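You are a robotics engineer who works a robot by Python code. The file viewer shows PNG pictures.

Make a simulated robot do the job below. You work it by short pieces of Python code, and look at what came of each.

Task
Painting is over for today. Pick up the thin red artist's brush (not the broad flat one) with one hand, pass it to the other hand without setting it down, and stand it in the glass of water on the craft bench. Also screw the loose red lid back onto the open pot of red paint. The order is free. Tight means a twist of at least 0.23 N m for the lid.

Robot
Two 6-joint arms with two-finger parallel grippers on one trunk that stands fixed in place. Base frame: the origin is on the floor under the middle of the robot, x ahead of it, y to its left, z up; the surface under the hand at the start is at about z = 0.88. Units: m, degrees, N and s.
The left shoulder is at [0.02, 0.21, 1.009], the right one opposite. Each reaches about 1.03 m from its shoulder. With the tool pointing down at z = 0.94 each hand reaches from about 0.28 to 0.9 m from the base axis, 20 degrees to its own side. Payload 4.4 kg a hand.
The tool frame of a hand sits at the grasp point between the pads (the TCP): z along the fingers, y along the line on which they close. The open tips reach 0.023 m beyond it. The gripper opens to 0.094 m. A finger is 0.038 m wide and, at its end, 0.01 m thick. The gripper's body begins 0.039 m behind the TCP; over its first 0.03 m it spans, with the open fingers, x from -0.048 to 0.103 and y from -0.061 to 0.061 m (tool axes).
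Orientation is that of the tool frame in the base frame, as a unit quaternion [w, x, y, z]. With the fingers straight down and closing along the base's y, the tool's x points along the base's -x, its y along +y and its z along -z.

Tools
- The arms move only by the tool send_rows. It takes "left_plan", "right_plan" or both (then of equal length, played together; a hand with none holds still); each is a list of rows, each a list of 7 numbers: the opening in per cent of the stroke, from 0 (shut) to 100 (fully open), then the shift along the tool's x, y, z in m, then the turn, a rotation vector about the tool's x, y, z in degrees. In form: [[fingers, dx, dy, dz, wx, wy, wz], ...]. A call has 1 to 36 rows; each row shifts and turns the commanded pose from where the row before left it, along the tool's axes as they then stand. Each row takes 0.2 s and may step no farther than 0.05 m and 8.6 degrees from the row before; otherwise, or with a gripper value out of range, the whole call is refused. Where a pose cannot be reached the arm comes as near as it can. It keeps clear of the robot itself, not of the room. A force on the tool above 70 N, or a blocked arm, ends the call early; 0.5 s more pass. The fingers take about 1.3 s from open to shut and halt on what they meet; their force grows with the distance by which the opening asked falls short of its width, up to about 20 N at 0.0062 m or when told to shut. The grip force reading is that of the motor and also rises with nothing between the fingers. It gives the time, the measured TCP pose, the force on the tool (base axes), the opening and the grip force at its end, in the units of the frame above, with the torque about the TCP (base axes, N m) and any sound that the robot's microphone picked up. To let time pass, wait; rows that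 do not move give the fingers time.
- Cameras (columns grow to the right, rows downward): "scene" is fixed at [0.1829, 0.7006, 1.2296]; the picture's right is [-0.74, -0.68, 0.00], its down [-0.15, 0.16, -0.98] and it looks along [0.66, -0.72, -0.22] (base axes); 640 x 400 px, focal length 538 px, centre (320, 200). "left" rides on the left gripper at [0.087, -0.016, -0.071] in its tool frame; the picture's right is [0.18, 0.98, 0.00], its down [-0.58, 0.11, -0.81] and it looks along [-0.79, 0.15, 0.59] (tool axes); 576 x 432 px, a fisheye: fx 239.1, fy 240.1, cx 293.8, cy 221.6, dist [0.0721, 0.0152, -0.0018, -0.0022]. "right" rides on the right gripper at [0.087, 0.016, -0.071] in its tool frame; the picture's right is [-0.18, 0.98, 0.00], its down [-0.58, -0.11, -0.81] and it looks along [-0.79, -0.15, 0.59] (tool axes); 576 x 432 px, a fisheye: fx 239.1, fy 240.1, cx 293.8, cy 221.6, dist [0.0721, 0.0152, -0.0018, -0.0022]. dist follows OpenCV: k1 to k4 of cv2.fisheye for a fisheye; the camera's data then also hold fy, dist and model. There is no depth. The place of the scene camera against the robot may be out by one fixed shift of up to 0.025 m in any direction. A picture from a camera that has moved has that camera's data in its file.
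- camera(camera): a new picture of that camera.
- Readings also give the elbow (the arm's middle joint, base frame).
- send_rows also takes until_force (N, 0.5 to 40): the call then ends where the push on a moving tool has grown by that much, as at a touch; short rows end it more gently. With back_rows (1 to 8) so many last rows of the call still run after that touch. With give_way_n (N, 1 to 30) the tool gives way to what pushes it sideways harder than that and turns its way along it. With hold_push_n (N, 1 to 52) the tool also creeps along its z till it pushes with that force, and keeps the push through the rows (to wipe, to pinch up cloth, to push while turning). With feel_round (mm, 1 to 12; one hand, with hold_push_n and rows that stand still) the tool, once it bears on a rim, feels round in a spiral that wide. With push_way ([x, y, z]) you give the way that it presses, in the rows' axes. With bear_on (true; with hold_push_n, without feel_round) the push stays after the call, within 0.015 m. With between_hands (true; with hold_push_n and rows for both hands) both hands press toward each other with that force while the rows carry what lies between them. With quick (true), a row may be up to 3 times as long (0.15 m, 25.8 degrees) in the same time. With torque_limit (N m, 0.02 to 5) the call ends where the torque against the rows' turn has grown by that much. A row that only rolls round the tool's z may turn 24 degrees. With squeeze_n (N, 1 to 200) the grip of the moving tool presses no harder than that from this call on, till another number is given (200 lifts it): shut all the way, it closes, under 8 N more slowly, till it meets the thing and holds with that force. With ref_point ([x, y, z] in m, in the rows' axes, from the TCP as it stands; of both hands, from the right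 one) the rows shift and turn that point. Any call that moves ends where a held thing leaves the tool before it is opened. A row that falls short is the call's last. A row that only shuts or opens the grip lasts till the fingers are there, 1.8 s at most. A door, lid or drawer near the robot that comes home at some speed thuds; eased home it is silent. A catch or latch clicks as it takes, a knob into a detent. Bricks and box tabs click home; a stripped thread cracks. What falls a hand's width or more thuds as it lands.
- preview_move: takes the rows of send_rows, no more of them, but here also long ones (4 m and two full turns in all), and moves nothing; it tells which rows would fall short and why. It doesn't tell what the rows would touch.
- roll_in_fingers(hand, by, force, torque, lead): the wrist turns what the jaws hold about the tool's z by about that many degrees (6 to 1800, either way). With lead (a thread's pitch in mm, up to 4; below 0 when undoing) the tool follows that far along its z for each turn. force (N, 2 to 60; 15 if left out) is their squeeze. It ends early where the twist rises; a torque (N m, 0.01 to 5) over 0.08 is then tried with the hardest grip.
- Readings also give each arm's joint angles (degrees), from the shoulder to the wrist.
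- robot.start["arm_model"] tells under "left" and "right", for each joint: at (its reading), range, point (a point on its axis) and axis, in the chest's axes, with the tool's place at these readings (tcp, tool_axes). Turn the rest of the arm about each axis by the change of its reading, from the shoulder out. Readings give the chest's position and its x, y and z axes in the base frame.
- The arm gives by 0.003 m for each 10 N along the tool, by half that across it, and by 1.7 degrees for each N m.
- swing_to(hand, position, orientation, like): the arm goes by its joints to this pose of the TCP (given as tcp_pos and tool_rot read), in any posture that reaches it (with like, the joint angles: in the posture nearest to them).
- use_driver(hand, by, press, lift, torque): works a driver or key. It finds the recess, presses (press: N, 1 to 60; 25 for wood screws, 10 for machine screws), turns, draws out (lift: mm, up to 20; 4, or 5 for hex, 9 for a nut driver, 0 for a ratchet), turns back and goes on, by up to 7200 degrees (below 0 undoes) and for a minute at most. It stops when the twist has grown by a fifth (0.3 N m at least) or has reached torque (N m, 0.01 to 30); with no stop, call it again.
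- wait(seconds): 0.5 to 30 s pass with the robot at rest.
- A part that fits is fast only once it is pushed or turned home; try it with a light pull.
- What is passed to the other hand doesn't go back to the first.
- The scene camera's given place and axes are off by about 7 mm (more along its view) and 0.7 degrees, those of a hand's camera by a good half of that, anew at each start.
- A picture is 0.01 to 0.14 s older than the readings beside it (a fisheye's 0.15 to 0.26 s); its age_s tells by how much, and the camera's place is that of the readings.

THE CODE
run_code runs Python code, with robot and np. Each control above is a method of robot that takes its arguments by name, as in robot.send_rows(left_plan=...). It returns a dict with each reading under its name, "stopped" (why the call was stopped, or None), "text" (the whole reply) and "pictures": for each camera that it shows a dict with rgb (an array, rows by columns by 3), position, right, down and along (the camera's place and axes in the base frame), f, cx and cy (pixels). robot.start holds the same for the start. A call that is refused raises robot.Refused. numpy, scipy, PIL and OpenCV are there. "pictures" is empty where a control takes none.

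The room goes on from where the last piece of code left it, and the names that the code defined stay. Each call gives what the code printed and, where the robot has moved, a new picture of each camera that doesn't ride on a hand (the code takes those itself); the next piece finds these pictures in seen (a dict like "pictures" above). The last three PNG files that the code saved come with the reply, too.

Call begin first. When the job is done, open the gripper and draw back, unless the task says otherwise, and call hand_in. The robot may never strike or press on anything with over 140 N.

Request:
begin()

```text
The code runs in /workdir/runs/start0.
time_s: 0.0
left_tcp_pos: [0.5851, 0.2626, 1.2468]
left_tool_rot: [0.001, 0.0, 1.0, -0.001]
left_contact_force: [0.1, -0.2, 0.3]
left_moment: [0.01, -0.03, 0.0]
left_gripper_width: 0.094
left_grasp_force: 0.0
left_joint angles: [-16.0, 19.3, 0.0, 83.6, -19.3, 83.2, 19.3]
left_elbow: [0.207, 0.3051, 1.4262]
right_tcp_pos: [0.5227, -0.2288, 1.2533]
right_tool_rot: [0.0, 0.0, 1.0, 0.0]
right_contact_force: [0.1, 0.7, 0.0]
right_moment: [0.02, -0.04, -0.01]
right_gripper_width: 0.0941
right_grasp_force: 0.1
right_joint angles: [-21.4, 12.5, 0.0, 94.1, -18.8, 81.4, 25.6]
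right_elbow: [0.1496, -0.3135, 1.4492]
chest position: [0.0005, 0.0007, 1.0085]
chest axes: [[1.0, 0.0, 0.0], [0.0, 1.0, 0.0], [0.0, 0.0, 1.0]]
at 0 s; pictures: scene
```

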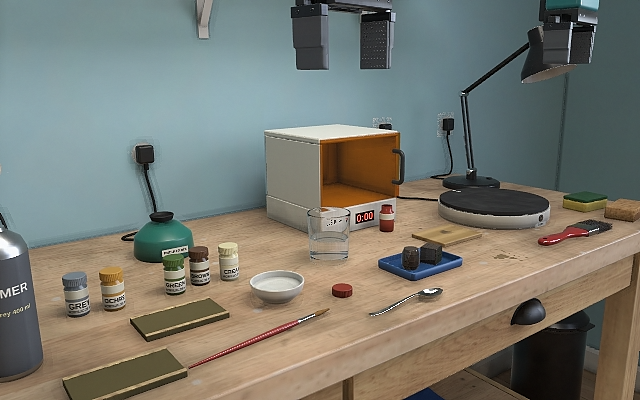

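```python
import pprint
from PIL import Image
st=robot.start
print({k:(v if k!='pictures' else list(v.keys())) for k,v in st.items()})
def save(p,name,scale=1,crop=None):
    im=Image.fromarray(p['rgb'])
    if crop: im=im.crop(crop)
    if scale!=1: im=im.resize((int(im.width*scale),int(im.height*scale)),Image.LANCZOS)
    im.save(name)
r=robot.camera(camera='left'); pl=r['pictures']['left']; print(r['text'])
print({k:v for k,v in pl.items() if k!='rgb'})
r=robot.camera(camera='right'); pr=r['pictures']['right']
ps=st['pictures']['scene']
print({k:v for k,v in ps.items() if k!='rgb'})
save(pl,'l.png',2);save(pr,'r.png',2);save(ps,'s.png',2.5)
```

```text
{'stopped': None, 'text': 'time_s: 0.0\nleft_tcp_pos: [0.5851, 0.2626, 1.2468]\nleft_tool_rot: [0.001, 0.0, 1.0, -0.001]\nleft_contact_force: [0.1, -0.2, 0.3]\nleft_moment: [0.01, -0.03, 0.0]\nleft_gripper_width: 0.094\nleft_grasp_force: 0.0\nleft_joint angles: [-16.0, 19.3, 0.0, 83.6, -19.3, 83.2, 19.3]\nleft_elbow: [0.207, 0.3051, 1.4262]\nright_tcp_pos: [0.5227, -0.2288, 1.2533]\nright_tool_rot: [0.0, 0.0, 1.0, 0.0]\nright_contact_force: [0.1, 0.7, 0.0]\nright_moment: [0.02, -0.04, -0.01]\nright_gripper_width: 0.0941\nright_grasp_force: 0.1\nright_joint angles: [-21.4, 12.5, 0.0, 94.1, -18.8, 81.4, 25.6]\nright_elbow: [0.1496, -0.3135, 1.4492]\nchest position: [0.0005, 0.0007, 1.0085]\nchest axes: [[1.0, 0.0, 0.0], [0.0, 1.0, 0.0], [0.0, 0.0, 1.0]]', 'time_s': 0.0, 'left_tcp_pos': [0.5851, 0.2626, 1.2468], 'left_tool_rot': [0.001, 0.0, 1.0, -0.001], 'left_contact_force': [0.1, -0.2, 0.3], 'left_moment': [0.01, -0.03, 0.0], 'left_gripper_width': 0.094, 'left_grasp_force': 0.0, 'left_joint angles': [-16.0, 19.3, 0.0, 83.6, -19.3, 83.2, 19.3], 'left_elbow': [0.207, 0.3051, 1.4262], 'right_tcp_pos': [0.5227, -0.2288, 1.2533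], 'right_tool_rot': [0.0, 0.0, 1.0, 0.0], 'right_contact_force': [0.1, 0.7, 0.0], 'right_moment': [0.02, -0.04, -0.01], 'right_gripper_width': 0.0941, 'right_grasp_force': 0.1, 'right_joint angles': [-21.4, 12.5, 0.0, 94.1, -18.8, 81.4, 25.6], 'right_elbow': [0.1496, -0.3135, 1.4492], 'chest position': [0.0005, 0.0007, 1.0085], 'chest axes': [[1.0, 0.0, 0.0], [0.0, 1.0, 0.0], [0.0, 0.0, 1.0]], 'pictures': ['scene', 'right', 'left'], 'arm_model': {'left': {'at': [-15.97, 19.29, 0.0, 83.58, -19.34, 83.17, 19.28], 'range': [[-129.0, 129.0], [-84.0, 118.0], [0.0, 0.0], [2.0, 147.0], [-164.0, 164.0], [-115.0, 115.0], [-172.0, 172.0]], 'point': [[0.02, 0.1484, -0.1677], [0.02, 0.2096, 0.0], [0.0646, 0.243, 0.1287], [0.2057, 0.3064, 0.4201], [0.3256, 0.2788, 0.4446], [0.585, 0.2628, 0.4151], [0.5851, 0.2627, 0.3451]], 'axis': [[0.0, 0.3429, 0.9394], [0.2752, 0.9031, -0.3297], [0.0, 0.0, 0.0], [0.2752, 0.9031, -0.3297], [-0.9373, 0.3283, 0.1172], [0.3305, 0.9438, -0.0008], [-0.0014, 0.0013, 1.0]], 'slides': [False, False, False, False, False, False, False], 'tcp': [0.5853, 0.2625, 0.238], 'tool_axes': [[-1.0, 0.0004, -0.0014], [0.0004, 1.0, -0.0013], [0.0014, -0.0013, -1.0]]}, 'right': {'at': [-21.44, 12.52, 0.0, 94.14, -18.83, 81.43, 25.56], 'range': [[-129.0, 129.0], [-84.0, 118.0], [0.0, 0.0], [2.0, 147.0], [-164.0, 164.0], [-115.0, 115.0], [-172.0, 172.0]], 'point': [[0.02, -0.1484, -0.1677], [0.02, -0.2096, 0.0], [0.0483, -0.2461, 0.1325], [0.1516, -0.3145, 0.4382], [0.2683, -0.2733, 0.4589], [0.5234, -0.2294, 0.4213], [0.5234, -0.2294, 0.3513]], 'axis': [[0.0, 0.3429, -0.9394], [-0.3655, 0.8744, 0.3192], [0.0, 0.0, 0.0], [-0.3655, 0.8744, 0.3192], [0.8917, 0.4273, -0.1493], [-0.4321, 0.9018, 0.0], [-0.0003, -0.0001, -1.0]], 'slides': [False, False, False, False, False, False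, False], 'tcp': [0.5233, -0.2294, 0.2443], 'tool_axes': [[-1.0, -0.0007, 0.0003], [-0.0007, 1.0, -0.0001], [-0.0003, -0.0001, -1.0]]}}}
taken
{'position': array([0.4986, 0.2477, 1.3186]), 'right': array([-0.1846,  0.9828, -0.0012]), 'down': array([0.5816, 0.1102, 0.806 ]), 'along': array([ 0.7922,  0.1481, -0.592 ]), 'f': 239.1, 'cx': 293.8, 'cy': 221.6, 'fy': 240.1, 'dist': array([ 0.0721,  0.0152, -0.0018, -0.0022]), 'model': 'fisheye', 'age_s': 0.222}
{'position': array([0.1829, 0.7006, 1.2296]), 'right': array([-0.7375, -0.6754,  0.    ]), 'down': array([-0.1485,  0.1622, -0.9755]), 'along': array([ 0.6588, -0.7194, -0.2199]), 'f': 537.8, 'cx': 320.0, 'cy': 200.0, 'age_s': 0.094}
at 0 s; pictures: l.png, r.png, s.png
```

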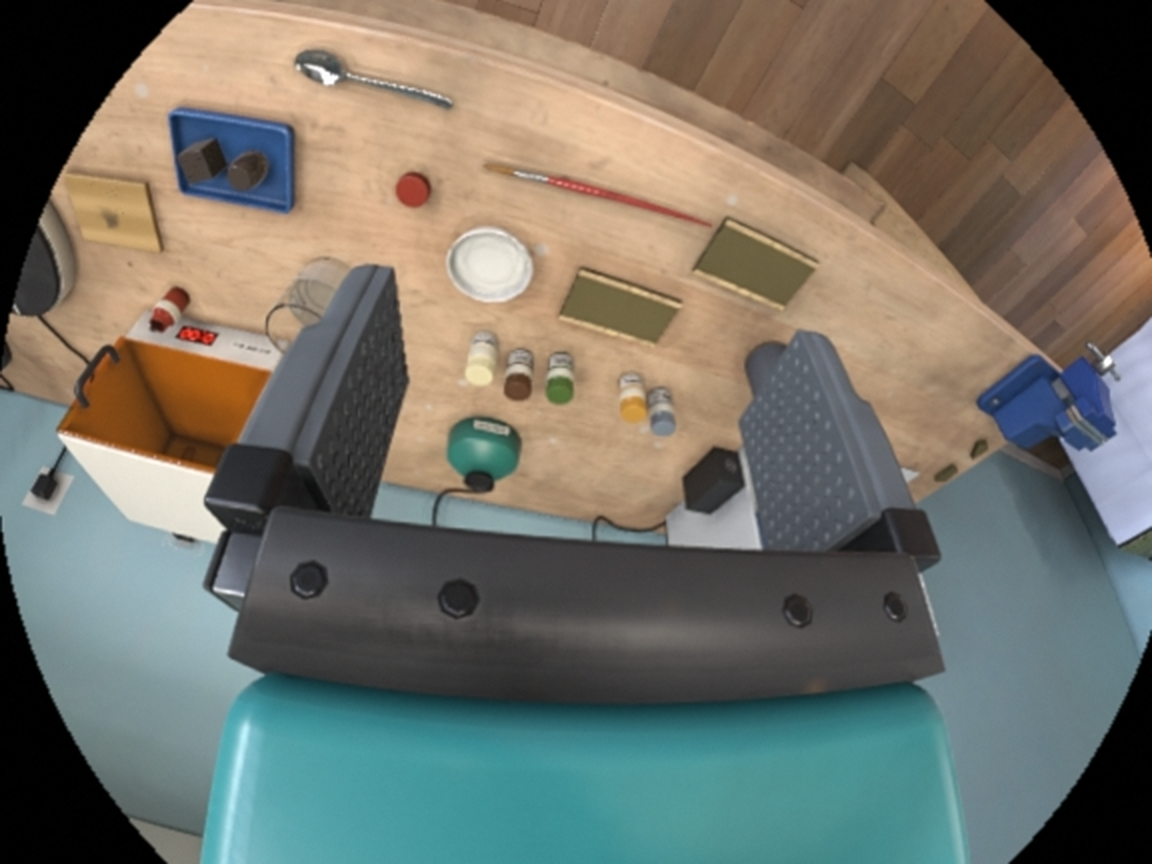

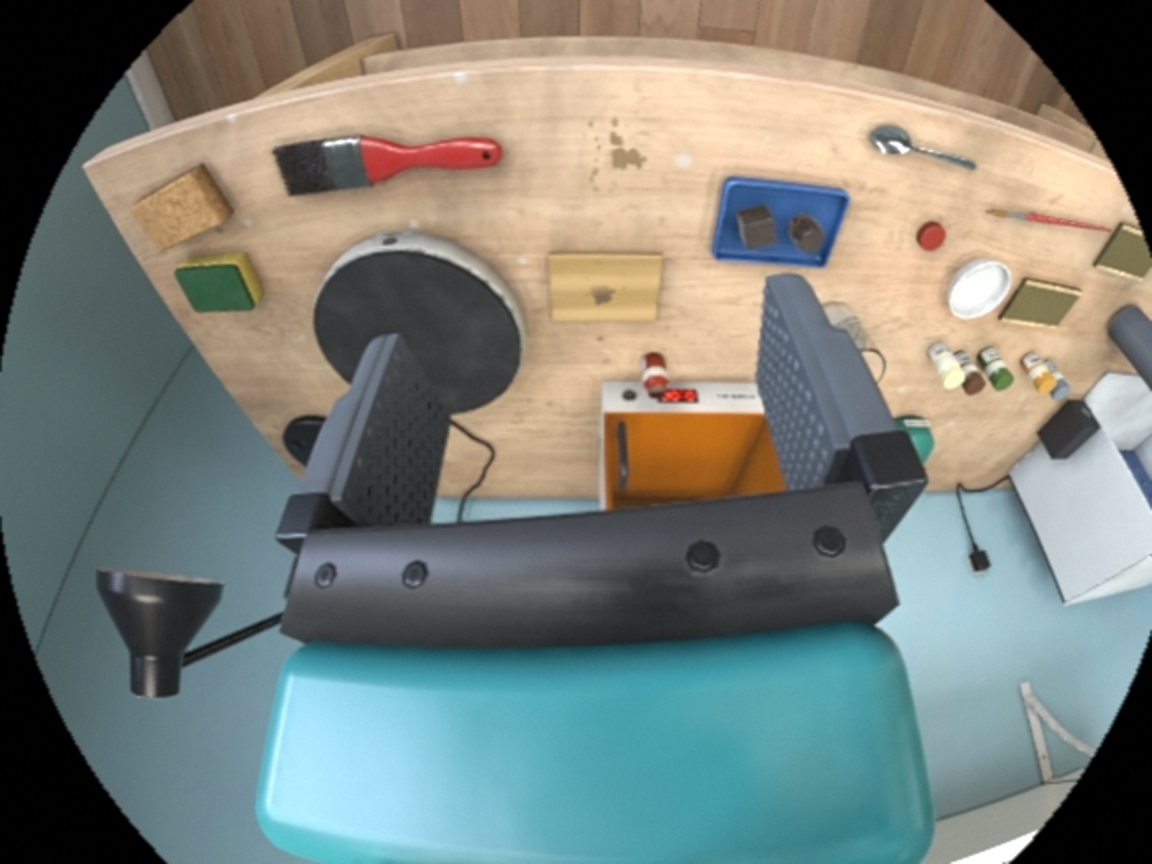

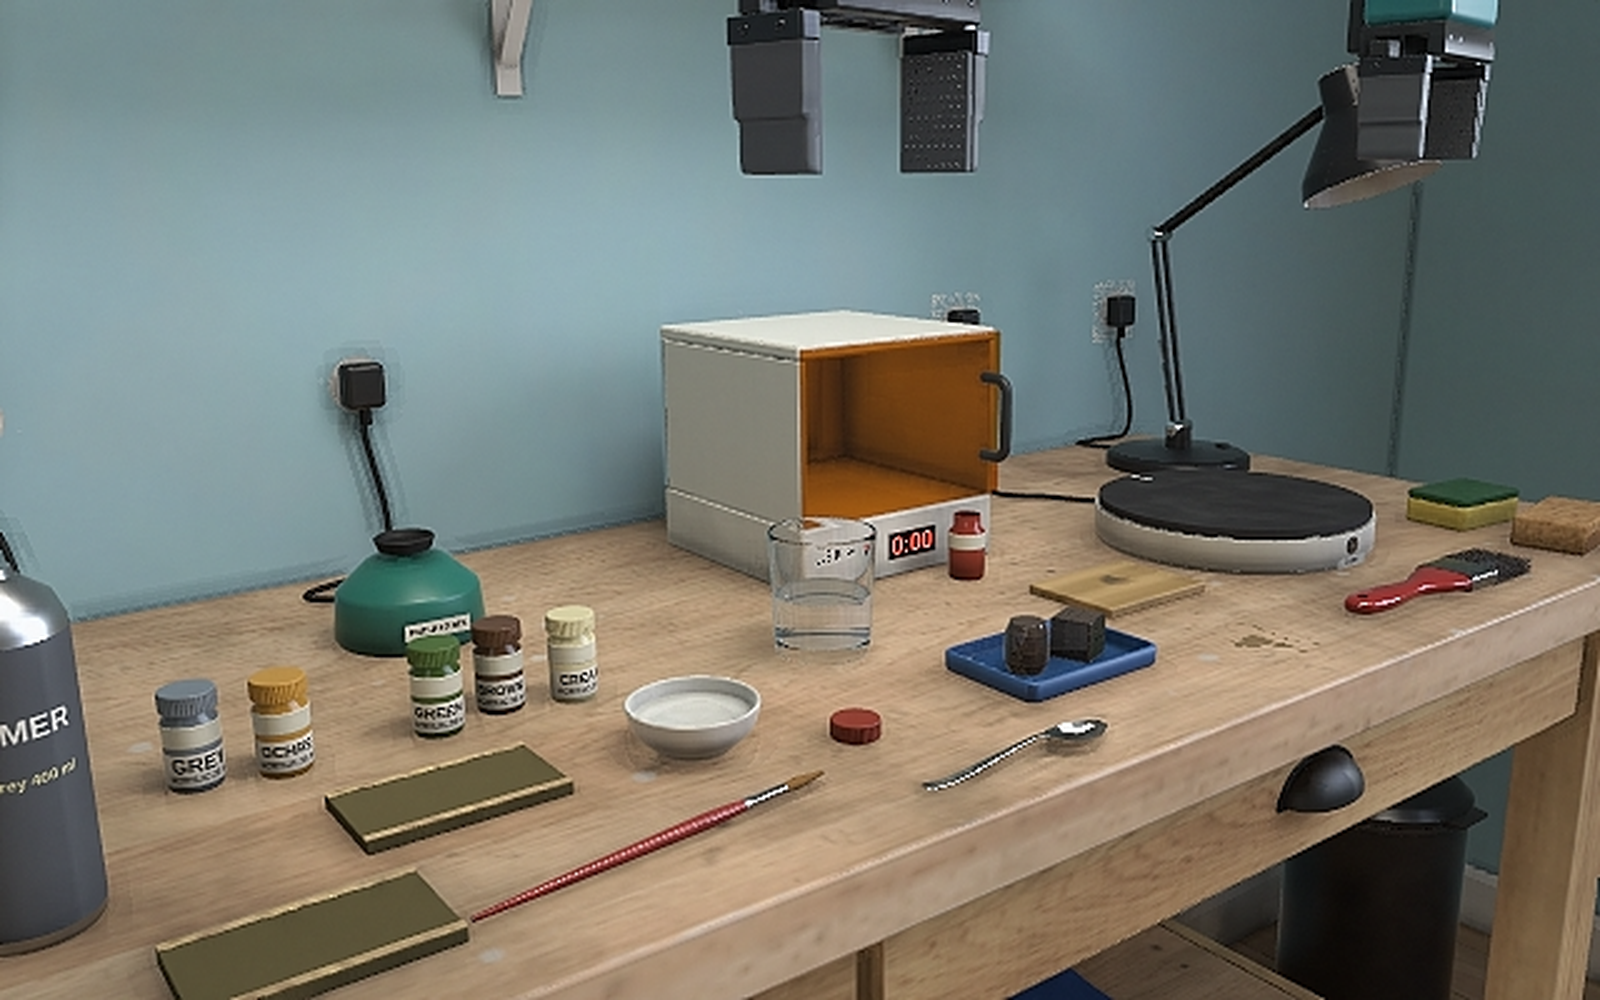

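```python
import cv2
from scipy.spatial.transform import Rotation as Rot
def ray(p,u,v):
    if p.get('model')=='fisheye':
        K=np.array([[p['f'],0,p['cx']],[0,p['fy'],p['cy']],[0,0,1]])
        x=(u-p['cx'])/p['f']; y=(v-p['cy'])/p['fy']; td=np.hypot(x,y); k=p['dist']; t=td
        for i in range(20):
            t=t-(t*(1+k[0]*t**2+k[1]*t**4+k[2]*t**6+k[3]*t**8)-td)/(1+3*k[0]*t**2+5*k[1]*t**4+7*k[2]*t**6+9*k[3]*t**8)
        s=np.sin(t)/max(td,1e-9)
        d=p['right']*x*s+p['down']*y*s+p['along']*np.cos(t)
    else:
        d=p['right']*(u-p['cx'])/p['f']+p['down']*(v-p['cy'])/p['f']+p['along']
    return np.array(p['position']),d/np.linalg.norm(d)
def proj(p,X):
    X=np.atleast_2d(X)-p['position']
    x=X@p['right'];y=X@p['down'];z=X@p['along']
    if p.get('model')=='fisheye':
        r=np.hypot(x,y);t=np.arctan2(r,z);k=p['dist'];td=t*(1+k[0]*t**2+k[1]*t**4+k[2]*t**6+k[3]*t**8)
        return np.stack([p['cx']+p['f']*td*x/r,p['cy']+p['fy']*td*y/r],1).squeeze()
    return np.stack([p['cx']+p['f']*x/z,p['cy']+p['f']*y/z],1).squeeze()
def onz(p,u,v,z):
    o,d=ray(p,u,v); return o+d*(z-o[2])/d[2]
def tri(obs):
    A=np.zeros((3,3));b=np.zeros(3);rs=[]
    for p,u,v in obs:
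        o,d=ray(p,u,v);M=np.eye(3)-np.outer(d,d);A+=M;b+=M@o;rs.append((o,M))
    X=np.linalg.solve(A,b)
    return X,[round(float(np.linalg.norm(M@(X-o))),4) for o,M in rs]
np.set_printoptions(precision=4,suppress=True)
pts={'lid':((413,188),(931,235),(856,719)),
'brushtip':((484,166),(986,211),(824,772)),
'brushend':((711,225),(1111,231),(472,921)),
'pot top':((160,324),(655,388),(967,516)),
'spoonend':((452,104),(975,167),(925,789)),
'cream':((481,373),(953,378),(570,613)),
'green':((560,391),(1002,381),(433,643)),
'bowl':((490,263),(980,289),(692,702))}
for k,(a,b,c) in pts.items():
    L=(pl,a[0]/2,a[1]/2);R=(pr,b[0]/2,b[1]/2);S=(ps,c[0]/2.5,c[1]/2.5)
    print(k,tri([L,R]),tri([L,R,S]))
for name,uv in dict(glassbot=(822,638),potbot=(966,573)).items():
    print(name,onz(ps,uv[0]/2.5,uv[1]/2.5,0.88))
```

```text
lid (array([0.7107, 0.1185, 0.8875]), [0.0021, 0.0021]) (array([0.695 , 0.1092, 0.9097]), [0.0163, 0.0079, 0.0137])
brushtip (array([0.6827, 0.1851, 0.8845]), [0.002, 0.002]) (array([0.6674, 0.1728, 0.9062]), [0.0164, 0.0084, 0.0147])
brushend (array([0.705 , 0.4109, 0.8802]), [0.0033, 0.0033]) (array([0.6903, 0.3899, 0.9004]), [0.0126, 0.0082, 0.0106])
pot top (array([ 0.8651, -0.2096,  0.9357]), [0.0023, 0.0023]) (array([ 0.8395, -0.2051,  0.9585]), [0.0193, 0.0049, 0.0159])
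spoonend (array([0.6303, 0.1532, 0.8826]), [0.0035, 0.0035]) (array([0.6182, 0.143 , 0.9011]), [0.015, 0.009, 0.0152])
cream (array([0.9034, 0.1981, 0.9341]), [0.0007, 0.0007]) (array([0.8762, 0.1846, 0.9576]), [0.0168, 0.009, 0.0114])
green (array([0.9209, 0.2926, 0.9326]), [0.0017, 0.0017]) (array([0.8935, 0.2749, 0.956 ]), [0.015, 0.0092, 0.009])
bowl (array([0.7742, 0.1993, 0.907 ]), [0.0024, 0.0024]) (array([0.7563, 0.1873, 0.9284]), [0.015, 0.0082, 0.0112])
glassbot [ 0.8727 -0.0792  0.88  ]
potbot [ 0.9    -0.3167  0.88  ]
at 0 s; pictures: none, as the robot has not moved
```

```python
from PIL import ImageDraw
from scipy.optimize import least_squares
S={'r':robot.start}
def q2R(q): return Rot.from_quat([q[1],q[2],q[3],q[0]]).as_matrix()
def R2q(R):
    q=Rot.from_matrix(R).as_quat(); return [float(q[3]),float(q[0]),float(q[1]),float(q[2])]
def pose(h): r=S['r']; return np.array(r[h+'_tcp_pos']),q2R(r[h+'_tool_rot'])
def upd(r):
    if 'left_tcp_pos' in r: S['r']=r
    return r
def brief(h=None):
    r=S['r']
    for k in ([h] if h else ['left','right']):
        p,R=pose(k)
        print(k,'p',p,'z',R[:,2].round(3),'x',R[:,0].round(3),'F',r[k+'_contact_force'],'M',r[k+'_moment'],'w',r[k+'_gripper_width'],'g',r[k+'_grasp_force'],'q',r[k+'_joint angles'])
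    if r.get('stopped'): print('STOPPED',r['stopped'])
    extra=[l for l in r['text'].split('\n') if not l.startswith(('left_','right_','chest','time_s'))]
    if extra: print(extra)
G={'left':100.,'right':100.}
def mkrows(p0,R0,p1,R1,g,step=0.025,ang=6,n=None):
    rv=Rot.from_matrix(R0.T@R1).as_rotvec()
    if n is None: n=max(1,int(np.ceil(np.linalg.norm(p1-p0)/step)),int(np.ceil(np.degrees(np.linalg.norm(rv))/ang)))
    rows=[];R=R0.copy();dR=Rot.from_rotvec(rv/n).as_matrix()
    for i in range(n):
        rows.append([float(g)]+[float(x) for x in R.T@((p1-p0)/n)]+[float(x) for x in np.degrees(rv/n)]);R=R@dR
    return rows
def move(h,p=None,R=None,g=None,d=None,step=0.025,ang=6,prev=False,quiet=False,**kw):
    p0,R0=pose(h)
    p1=p0.copy() if p is None else np.array(p,float)
    if d is not None: p1=p1+np.array(d,float)
    R1=R0 if R is None else R
    gg=G[h] if g is None else g
    rows=mkrows(p0,R0,p1,R1,gg,step,ang)
    if prev:
        print(robot.preview_move(**{h+'_plan':rows[:36]})['text']); return
    G[h]=gg
    for i in range(0,len(rows),36):
        r=upd(robot.send_rows(**{h+'_plan':rows[i:i+36]},**kw))
        if r['stopped']: break
    if not quiet: brief(h)
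    return r
def grip(h,g,n=1,**kw):
    G[h]=g; r=upd(robot.send_rows(**{h+'_plan':[[g,0,0,0,0,0,0]]*n},**kw)); brief(h); return r
def cam(c): return robot.camera(camera=c)['pictures'][c]
def frame(z,x):
    z=np.array(z,float);z/=np.linalg.norm(z);x=np.array(x,float);x-=z*(x@z);x/=np.linalg.norm(x)
    return np.stack([x,np.cross(z,x),z],1)
def Rz(a): return Rot.from_euler('z',a,degrees=True).as_matrix()
def Ry(a): return Rot.from_euler('y',a,degrees=True).as_matrix()
def Rx(a): return Rot.from_euler('x',a,degrees=True).as_matrix()
DOWN=frame([0,0,-1],[-1,0,0])
def ori(yaw=0,tilt=0): return Rz(yaw)@Ry(-tilt)@DOWN   # tilt>0: fingers point forward
def virt(p,X,fov=40,size=(900,700),up=(0,0,1)):
    a=np.array(X,float)-p['position'];a/=np.linalg.norm(a)
    rt=np.cross(a,up);rt/=np.linalg.norm(rt);dn=np.cross(a,rt)
    f=size[0]/2/np.tan(np.radians(fov/2))
    u,v=np.meshgrid(np.arange(size[0]),np.arange(size[1]))
    D=a+rt*((u-size[0]/2)/f)[...,None]+dn*((v-size[1]/2)/f)[...,None]
    uv=proj(p,p['position']+D.reshape(-1,3)).reshape(size[1],size[0],2).astype(np.float32)
    img=cv2.remap(p['rgb'],uv[...,0],uv[...,1],cv2.INTER_CUBIC)
    return dict(rgb=img,position=p['position'],right=rt,down=dn,along=a,f=f,cx=size[0]/2,cy=size[1]/2)
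def ortho(p,z,xr,yr,res=0.0005,grid=0.05):
    xs=np.arange(xr[1],xr[0],-res);ys=np.arange(yr[1],yr[0],-res)
    Y,X=np.meshgrid(ys,xs)
    uv=proj(p,np.stack([X.ravel(),Y.ravel(),np.full(X.size,z)],1)).reshape(len(xs),len(ys),2).astype(np.float32)
    im=Image.fromarray(cv2.remap(p['rgb'],uv[...,0],uv[...,1],cv2.INTER_CUBIC));dr=ImageDraw.Draw(im,'RGBA')
    for x in np.arange(np.ceil(xr[0]/grid)*grid,xr[1],grid):
        v=(xr[1]-x)/res;dr.line([(0,v),(im.width,v)],fill=(0,255,255,90));dr.text((2,v+1),'%.3f'%x,fill=(0,0,255))
    for y in np.arange(np.ceil(yr[0]/grid)*grid,yr[1],grid):
        u=(yr[1]-y)/res;dr.line([(u,0),(u,im.height)],fill=(0,255,255,90));dr.text((u+2,2),'%.3f'%y,fill=(0,0,255))
    return im
AM=robot.start['arm_model'];CH=np.array(robot.start['chest position'])
def fk(h,q,pts=False):
    m=AM[h];R=np.eye(3);t=np.zeros(3);P=[]
    for i in range(7):
        a=np.array(m['axis'][i]);c=np.array(m['point'][i]);P.append(R@c+t+CH)
        if i==2: continue
        Ri=Rot.from_rotvec(a/np.linalg.norm(a)*np.radians(q[i]-m['at'][i])).as_matrix()
        t=t+R@(c-Ri@c);R=R@Ri
    p=R@np.array(m['tcp'])+t+CH;T=R@np.array(m['tool_axes']).T
    return (p,T,P) if pts else (p,T)
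def ik(h,p,R,q0=None):
    m=AM[h];idx=[0,1,3,4,5,6];q0=np.array(S['r'][h+'_joint angles'] if q0 is None else q0,float)
    lo=np.array([m['range'][i][0] for i in idx]);hi=np.array([m['range'][i][1] for i in idx])
    def f(x):
        q=np.zeros(7);q[idx]=x;a,T=fk(h,q)
        return np.r_[(a-p)*5,Rot.from_matrix(R.T@T).as_rotvec()]
    s=least_squares(f,np.clip(q0[idx],lo+.01,hi-.01),bounds=(lo,hi),x_scale=50)
    q=np.zeros(7);q[idx]=s.x
    return q.round(1),round(float(np.linalg.norm(s.fun)),4)
print(fk('left',S['r']['left_joint angles']))
for t in (0,15,30): print(t,ik('right',np.array([0.865,-0.21,0.93]),ori(0,t)))
print(ik('left',np.array([0.60,0.0,0.905]),ori(0,85)),ik('right',np.array([0.60,0.0,0.905]),ori(0,85)))
ortho(pl,0.88,(0.5,1.05),(-0.2,0.6),0.0007).save('a.png')
ortho(pr,0.88,(0.5,1.05),(-0.6,0.2),0.0007).save('b.png')
```

```text
(array([0.5856, 0.2628, 1.2463]), array([[-1.    ,  0.0006,  0.0004],
       [ 0.0006,  1.    , -0.0016],
       [-0.0004, -0.0016, -1.    ]]))
0 (array([ -6.7,  78.7,   0. ,  15. , -20. ,  88.5,   7.6]), 0.0081)
15 (array([ -6.7,  61.9,   0. ,  54. , -26.5,  53.7,  18. ]), 0.0)
30 (array([ -5.6,  55.5,   0. ,  73.2, -45.2,  29.1,  36.1]), 0.0)
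(array([-30.4,  57.7,   0. , 120.5,  32.2, -83.8, -21.1]), 0.0) (array([-30.3,  57.6,   0. , 120.6,  32.1, -83.8, -21.1]), 0.0)
at 0 s; pictures: a.png, b.png
```

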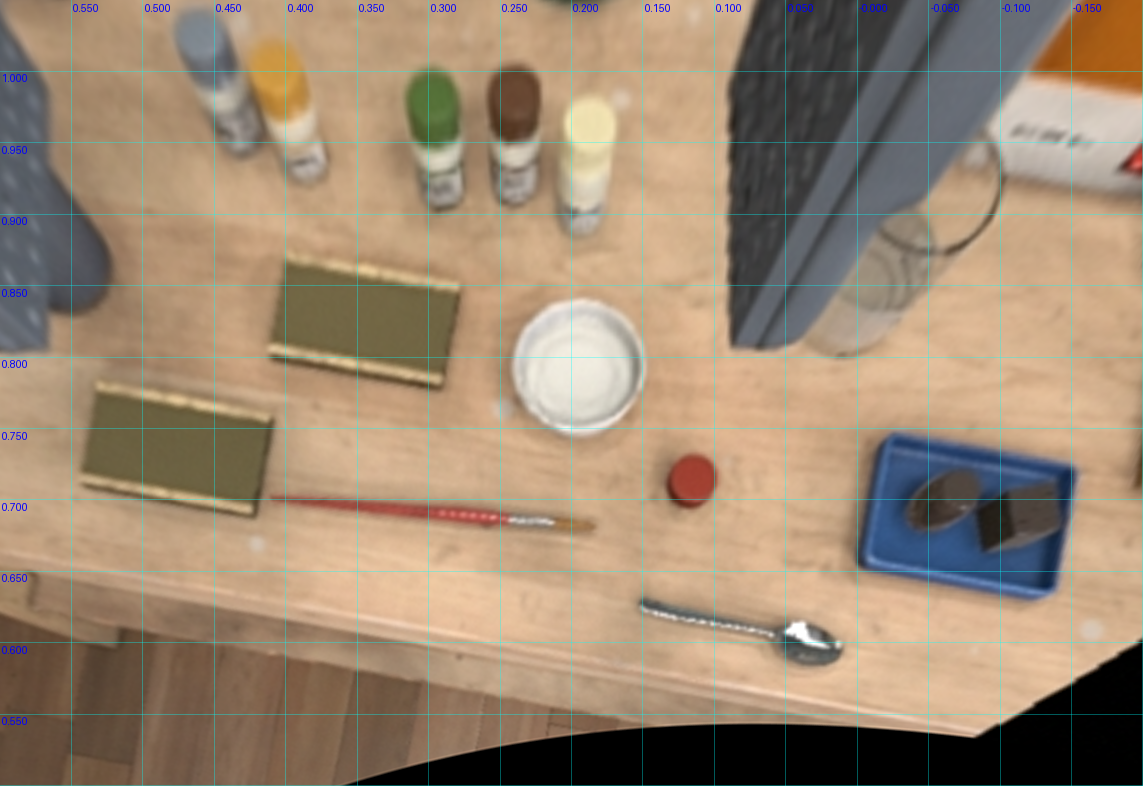

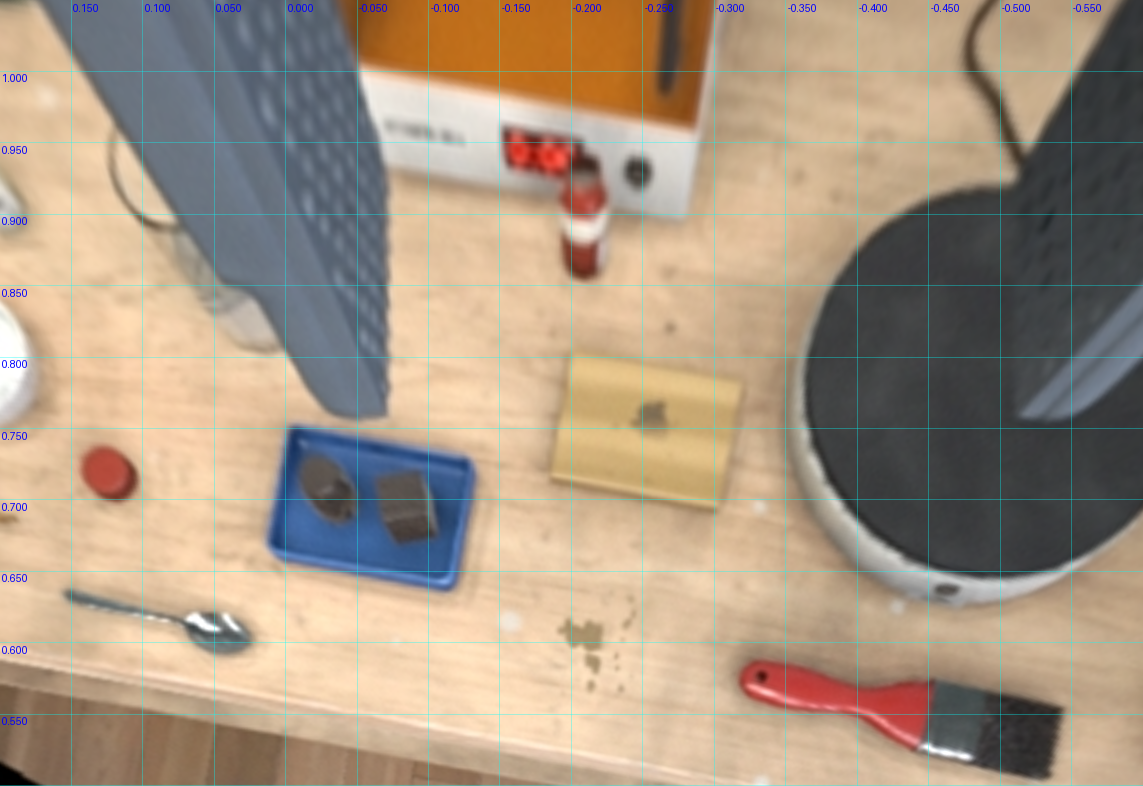

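```python
import time
print('lamp',tri([(pr,80,290),(ps,1375/2.5,185/2.5)]))
V=[]
def snap(h):
    p=cam(h); p=dict(p); p['hand']=h; p['tcp'],p['R']=pose(h); V.append(p); return p
snap('left');snap('right')
for p,yaw,t in [((0.62,0.30,1.10),0,0),((0.62,0.22,1.08),-35,0),((0.66,0.10,1.12),-10,10),((0.64,0.14,1.10),35,-10),((0.60,0.30,1.15),0,0)]:
    r=move('left',p,ori(yaw,t),step=0.035,ang=8); 
    if r['stopped']: break
    upd(robot.wait(seconds=0.5)); snap('left')
im=Image.new('RGB',(576*3,432*2))
for i,p in enumerate(V[2:]): im.paste(Image.fromarray(p['rgb']).rotate(180),((i%3)*576,(i//3)*432))
im.save('a.png')
```

```text
lamp (array([ 0.6417, -0.5605,  1.2427]), [0.0039, 0.0039])
left p [0.6189 0.3005 1.0991] z [ 0.    -0.002 -1.   ] x [-1.  0. -0.] F [-0.5, -0.5, 0.7] M [0.0, 0.01, -0.01] w 0.094 g 0.1 q [-6.8, 25.7, 0.0, 93.6, -22.0, 64.9, 17.0]
["left joints allow a turn about the tool's z of: [190.0, -150.0]"]
left p [0.6207 0.2195 1.0796] z [-0.001  0.003 -1.   ] x [-0.82   0.572  0.003] F [0.0, 1.2, 0.5] M [-0.01, 0.02, -0.02] w 0.094 g 0.0 q [-13.5, 28.4, 0.0, 96.3, -22.4, 62.1, -9.7]
["left joints allow a turn about the tool's z of: [160.0, -180.0]"]
left p [0.662  0.0995 1.1186] z [ 0.166 -0.026 -0.986] x [-0.971  0.17  -0.168] F [-0.2, 0.1, 0.2] M [0.01, -0.01, 0.01] w 0.094 g 0.0 q [-23.6, 32.9, 0.0, 89.4, -24.4, 58.5, 25.1]
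["left joints allow a turn about the tool's z of: [190.0, -140.0]"]
left p [0.6374 0.139  1.1013] z [-0.139 -0.096 -0.986] x [-0.807 -0.566  0.169] F [0.4, -0.1, -0.1] M [0.0, 0.03, 0.03] w 0.094 g 0.0 q [-18.5, 35.0, 0.0, 83.2, -11.5, 74.4, 59.3]
["left joints allow a turn about the tool's z of: [230.0, -110.0]"]
left p [0.6013 0.3006 1.1508] z [-0.004 -0.004 -1.   ] x [-1.     0.004  0.004] F [-1.3, -0.1, -0.4] M [-0.04, -0.02, -0.02] w 0.094 g 0.0 q [-8.8, 22.0, 0.0, 91.5, -20.7, 71.1, 16.2]
["left joints allow a turn about the tool's z of: [180.0, -150.0]"]
at 10 s; pictures: scene, a.png
```

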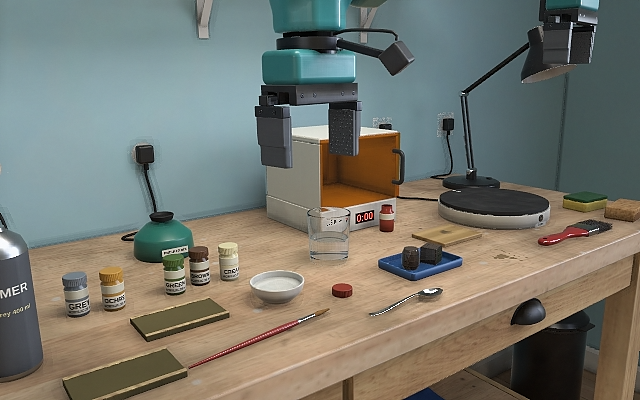

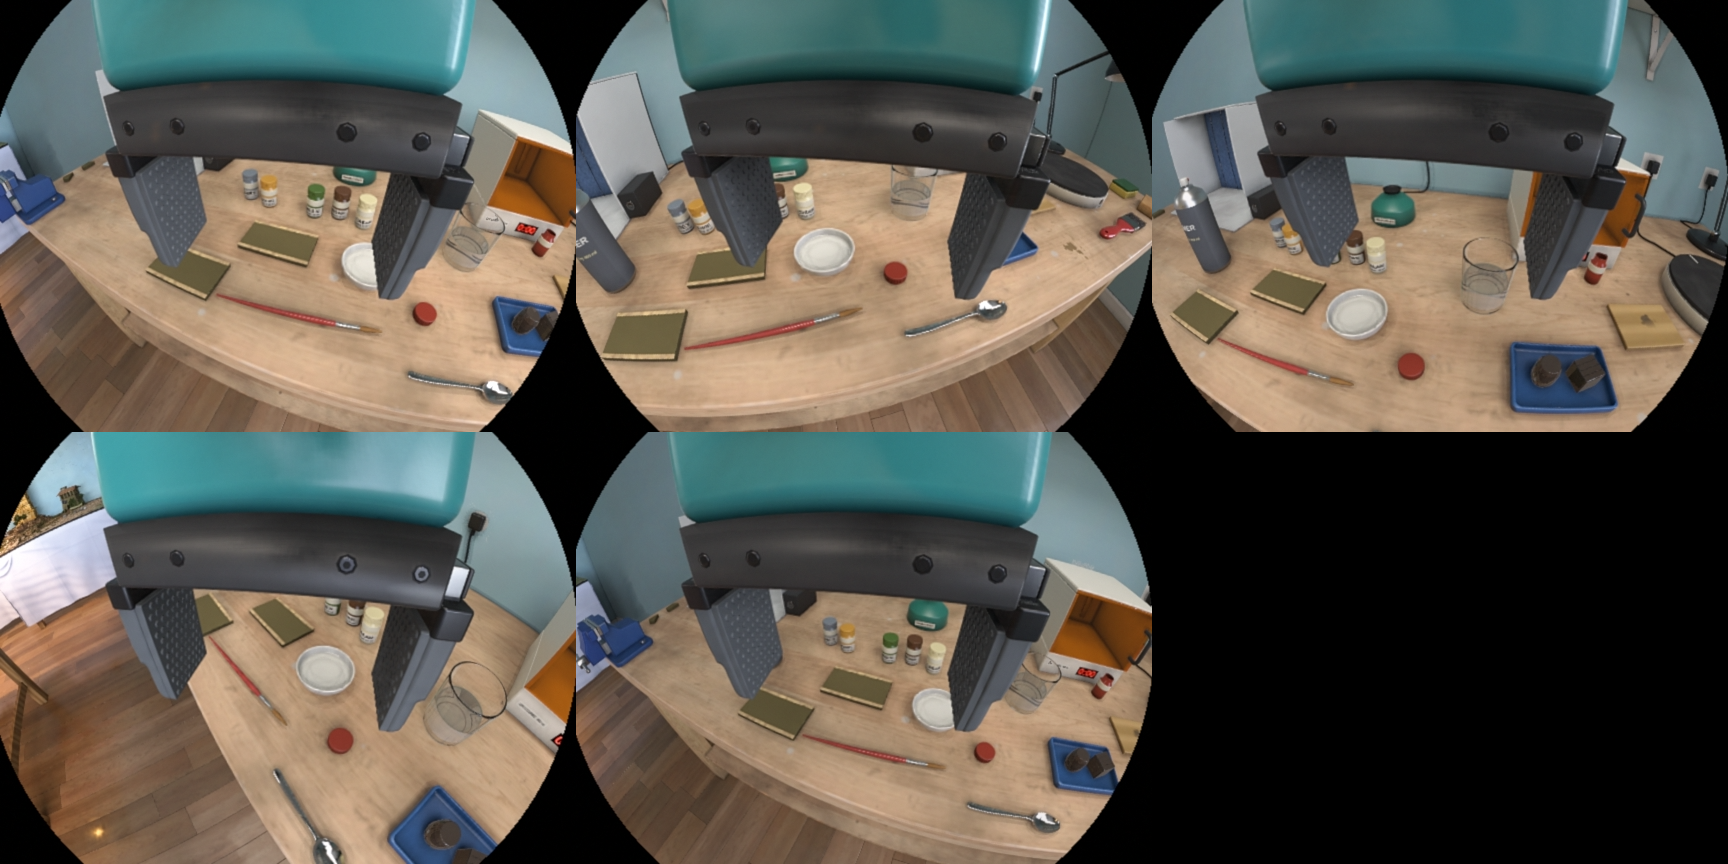

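```python
for p,yaw,t in [((0.60,-0.20,1.10),0,0),((0.62,-0.08,1.08),35,0),((0.72,-0.19,1.08),0,10),((0.66,-0.02,1.10),-30,-10),((0.72,-0.04,1.10),5,5),((0.56,-0.18,1.05),-9,0)]:
    r=move('right',p,ori(yaw,t),step=0.035,ang=8); 
    if r['stopped']: break
    upd(robot.wait(seconds=0.5)); snap('right')
im=Image.new('RGB',(576*3,432*2))
for i,p in enumerate(V[7:]): im.paste(Image.fromarray(p['rgb']).rotate(180),((i%3)*576,(i//3)*432))
im.save('a.png')
```

```text
right p [ 0.6004 -0.2005  1.0979] z [-0.002  0.    -1.   ] x [-1.     0.     0.002] F [-0.3, -0.5, 0.9] M [0.0, 0.02, 0.02] w 0.0941 g 0.1 q [-16.1, 26.1, 0.0, 98.4, -21.7, 63.1, 27.3]
["right joints allow a turn about the tool's z of: [140.0, -200.0]"]
right p [ 0.6195 -0.0796  1.08  ] z [-0.005 -0.006 -1.   ] x [-0.817 -0.576  0.007] F [0.4, 1.4, -1.1] M [-0.01, 0.02, 0.02] w 0.0941 g 0.0 q [-25.1, 34.4, 0.0, 93.2, -20.7, 63.0, 1.2]
["right joints allow a turn about the tool's z of: [170.0, -170.0]"]
right p [ 0.7201 -0.1887  1.081 ] z [ 0.175  0.006 -0.984] x [-0.985 -0.003 -0.175] F [-0.7, -0.2, 0.2] M [0.01, -0.01, 0.0] w 0.0941 g 0.0 q [-14.1, 37.4, 0.0, 82.3, -25.5, 57.5, 25.5]
["right joints allow a turn about the tool's z of: [140.0, -190.0]"]
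right p [ 0.6618 -0.018   1.0988] z [-0.157  0.082 -0.984] x [-0.85   0.497  0.177] F [1.1, -0.5, -0.3] M [0.03, -0.01, 0.02] w 0.0941 g 0.0 q [-26.5, 44.6, 0.0, 71.5, -9.7, 79.1, 61.4]
["right joints allow a turn about the tool's z of: [110.0, -230.0]"]
right p [ 0.7211 -0.0442  1.1007] z [ 0.086  0.004 -0.996] x [-0.993 -0.084 -0.086] F [0.6, 0.5, -0.9] M [-0.01, 0.0, -0.02] w 0.0941 g 0.0 q [-25.0, 45.8, 0.0, 70.0, -21.4, 69.6, 27.8]
["right joints allow a turn about the tool's z of: [140.0, -200.0]"]
right p [ 0.5581 -0.1816  1.0476] z [ 0.004  0.006 -1.   ] x [-0.988  0.154 -0.004] F [-0.3, 0.2, -0.1] M [-0.01, 0.0, 0.03] w 0.0941 g 0.0 q [-17.4, 24.7, 0.0, 110.4, -23.8, 53.2, 41.9]
["right joints allow a turn about the tool's z of: [130.0, -210.0]"]
at 22 s; pictures: scene, a.png
```

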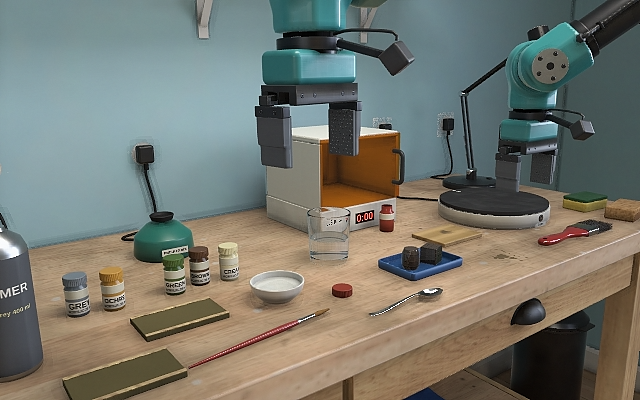

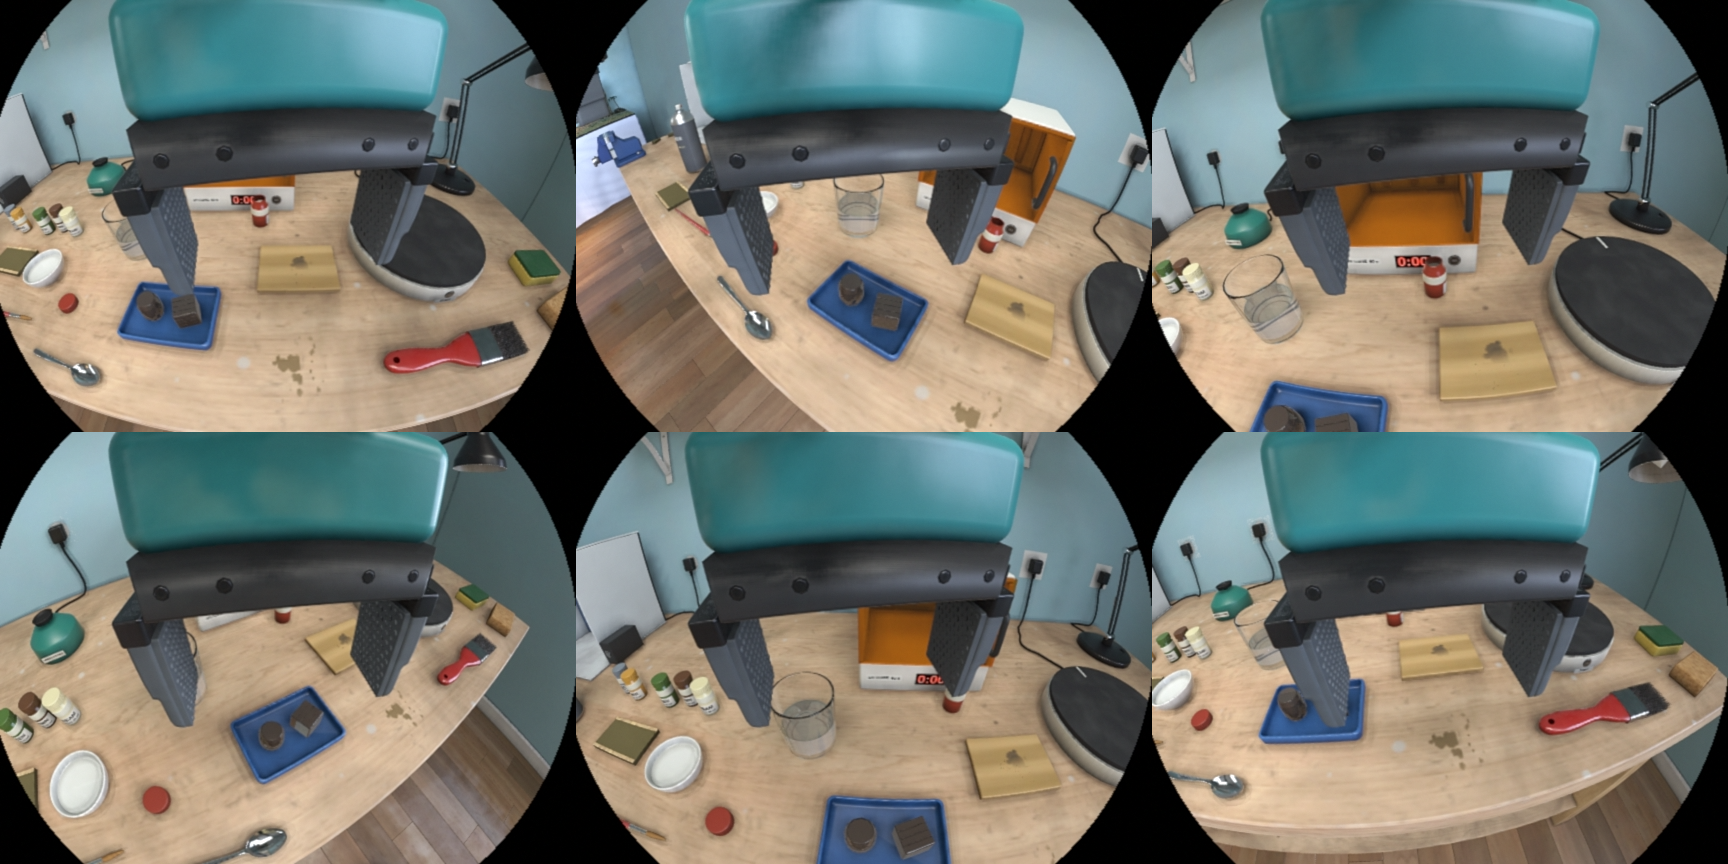

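```python
def orth(p,z,xr,yr,res):
    xs=np.arange(xr[0],xr[1],res);ys=np.arange(yr[0],yr[1],res)
    Y,X=np.meshgrid(ys,xs)
    W=np.stack([X.ravel(),Y.ravel(),np.full(X.size,z)],1)
    uv=proj(p,W).reshape(len(xs),len(ys),2).astype(np.float32)
    img=cv2.remap(p['rgb'],uv[...,0],uv[...,1],cv2.INTER_CUBIC)
    return img,uv
def hmask(h):
    m=np.zeros((432,576),np.uint8);cv2.circle(m,(294,222),272,255,-1)
    if h=='left': polys=[[(98,432),(98,240),(172,125),(205,125),(212,200),(195,250),(372,265),(365,200),(395,160),(420,160),(480,270),(490,432)]]
    else: polys=[[(122,432),(135,245),(185,162),(205,162),(232,205),(222,255),(385,240),(372,190),(378,132),(405,132),(468,235),(472,432)]]
    for q in polys: cv2.fillPoly(m,[np.array(q,np.int32)],0)
    m[:3]=0;m[-3:]=0;m[:,:3]=0;m[:,-3:]=0
    return m
XR=(0.5,1.0);YR=(-0.55,0.55);RES=0.001
def matches(views,z=0.88,srch=14,hw=18):
    O=[]
    for p in views:
        img,uv=orth(p,z,XR,YR,RES)
        m=cv2.remap(hmask(p['hand']),uv[...,0],uv[...,1],cv2.INTER_NEAREST)
        g=img.astype(np.float32).mean(2); g=cv2.GaussianBlur(g,(0,0),1.2)-cv2.GaussianBlur(g,(0,0),7)
        xs=np.arange(XR[0],XR[1],RES)[:,None];ys=np.arange(YR[0],YR[1],RES)[None,:]
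        m[np.hypot(xs-p['position'][0],ys-p['position'][1])>1.25*(p['position'][2]-z)]=0
        m[(xs<0.575+0.16*ys)&np.ones_like(m,bool)]=0
        O.append((g,m))
    M=[]
    for i,(g,m) in enumerate(O):
        me=cv2.erode(m,np.ones((2*hw+5,2*hw+5),np.uint8),borderValue=0)
        cs=cv2.goodFeaturesToTrack(g,300,0.0005,16,mask=me,blockSize=15)
        if cs is None: continue
        for j,(g2,m2) in enumerate(O):
            if j==i: continue
            for c in cs[:,0].astype(int):
                u,v=c
                a=hw+srch
                if v-a<0 or u-a<0 or v+a>=g.shape[0] or u+a>=g.shape[1]: continue
                if m2[v-hw-4:v+hw+5,u-hw-4:u+hw+5].min()==0: continue
                cc=cv2.matchTemplate(g2[v-a:v+a+1,u-a:u+a+1],g[v-hw:v+hw+1,u-hw:u+hw+1],cv2.TM_CCOEFF_NORMED)
                _,mx,_,(bu,bv)=cv2.minMaxLoc(cc)
                if mx<0.8 or min(bu,bv)==0 or max(bu,bv)==2*srch: continue
                cu=cc[bv,bu-1]-2*mx+cc[bv,bu+1];cv_=cc[bv-1,bu]-2*mx+cc[bv+1,bu]
                if max(cu,cv_)>-0.012: continue
                du=bu-srch+0.5*(cc[bv,bu-1]-cc[bv,bu+1])/cu;dv=bv-srch+0.5*(cc[bv-1,bu]-cc[bv+1,bu])/cv_
                X1=np.array([XR[0]+v*RES,YR[0]+u*RES,z]);X2=X1+[dv*RES,du*RES,0]
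                M.append((i,j,X1,X2,g[v-hw:v+hw+1,u-hw:u+hw+1].std()))
    return M
t0=time.time();M=matches(V);print(len(M),time.time()-t0)
import collections
print(collections.Counter([(V[m[0]]['hand'],V[m[1]]['hand']) for m in M]))
I=np.array([m[0] for m in M]);J=np.array([m[1] for m in M])
D1=np.array([m[2]-V[m[0]]['position'] for m in M]);D2=np.array([m[3]-V[m[1]]['position'] for m in M])
def corr(x,p):
    k=0 if p['hand']=='left' else 6
    R=p['R'];return p['position']+R@x[k:k+3]*1e-3, R@Rot.from_rotvec(np.radians(x[k+3:k+6])).as_matrix()@R.T
def res(x):
    C=[corr(x,p) for p in V];Os=np.array([c[0] for c in C]);Rs=np.array([c[1] for c in C])
    z=0.88+x[12]*1e-3
    def hit(I,D):
        d=np.einsum('nij,nj->ni',Rs[I],D);o=Os[I];return o+d*((z-o[:,2])/d[:,2])[:,None]
    return np.r_[((hit(I,D1)-hit(J,D2))[:,:2]*1e3).ravel(),x[[0,1,2,6,7,8]]/3,x[[3,4,5,9,10,11]]/0.4]
s=least_squares(res,np.zeros(13),loss='cauchy',f_scale=0.6)
print(s.x, np.median(abs(res(np.zeros(13)))),np.median(abs(s.fun)))
XC=s.x
e=np.linalg.norm(s.fun[:-12].reshape(-1,2),axis=1)
for i in range(len(V)): print(i,(I==i).sum(),np.median(e[I==i]) if (I==i).any() else None)
```

```text
5992 27.439021348953247
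Counter({('right', 'right'): 2278, ('left', 'left'): 2011, ('left', 'right'): 887, ('right', 'left'): 816})
[-4.3935 -2.335  10.1177 -0.2922 -0.2697 -0.0901  0.9676  2.197  -0.1989
  0.249   0.212   0.1877 -3.8321] 1.7771863495000262 0.7220169232625417
0 598 1.036060119287657
1 621 1.0245443167463049
2 418 1.19852272720976
3 353 2.014782787328778
4 566 1.1082492792214031
5 502 0.9860731218274856
6 461 1.4064293398476462
7 497 1.2022618243135115
8 384 1.201871388375732
9 336 1.005599353761068
10 541 1.3147103405435758
11 500 1.3438680746469536
12 215 2.4891149662424255
at 22 s; pictures: none, as the robot has not moved
```

```python
sd=np.array([m[4] for m in M]);print(np.percentile(sd,[10,25,50,75,90]))
def res2(x,sel):
    C=[corr(x,p) for p in V];Os=np.array([c[0] for c in C]);Rs=np.array([c[1] for c in C])
    d1=np.einsum('nij,nj->ni',Rs[I[sel]],D1[sel]);d2=np.einsum('nij,nj->ni',Rs[J[sel]],D2[sel])
    n=np.cross(d1,d2);n/=np.linalg.norm(n,axis=1)[:,None]
    return np.r_[((Os[I[sel]]-Os[J[sel]])*n).sum(1)*1e3,x[[0,1,2,6,7,8]]/3,x[[3,4,5,9,10,11]]/0.4]
s2=least_squares(res2,np.zeros(12),loss='cauchy',f_scale=0.6,args=(np.ones(len(M),bool),));print(s2.x,np.median(abs(s2.fun)))
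for th in (1.5,2.5):
    sel=np.r_[np.repeat(sd<th,2),np.ones(12,bool)]
    s3=least_squares(lambda x:res(x)[sel],np.zeros(13),loss='cauchy',f_scale=0.6);print(sel.sum(),s3.x,np.median(abs(s3.fun)))
def drawf(p,name,x=None):
    q=dict(p)
    if x is not None:
        o,Rr=corr(x,p);q['position']=o
        for k in ('right','down','along'): q[k]=Rr@p[k]
    sc=4;im=Image.fromarray(p['rgb']).crop((130,110,460,290)).resize((330*sc,180*sc),Image.BICUBIC);dr=ImageDraw.Draw(im)
    for sy in (-1,1):
        for X in [(0.019,0.047,0.023),(-0.019,0.047,0.023),(0.019,0.057,0.023),(0.019,0.047,0),(-0.019,0.047,0)]:
            u,v=proj(q,p['tcp']+p['R']@(np.array(X)*[1,sy,1]));u=(u+.5-130)*sc;v=(v+.5-110)*sc
            dr.ellipse([u-2,v-2,u+2,v+2],fill=(255,0,0))
    im.save(name)
drawf(V[6],'a.png');drawf(V[12],'b.png')
```

```text
[ 2.3163  2.6919  3.5616  6.7591 11.3446]
[-3.6763 -3.1561  9.941  -0.3988 -0.1925 -0.2429  1.2692  2.1638  0.6922
  0.3216  0.1793  0.1609] 0.47977685939885883
36 [-0.2225  0.329   0.2552 -0.9901 -0.004  -0.0384  1.5945 -0.5559 -0.1607
  0.2897  0.1904 -0.0198 -3.7063] 0.08954672289744217
2168 [-4.2188 -2.487  10.1639 -0.2923 -0.2917 -0.0882  0.5006  1.5696 -0.0997
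  0.2209  0.2243  0.125  -4.0873] 0.5566081473560962
at 22 s; pictures: a.png, b.png
```

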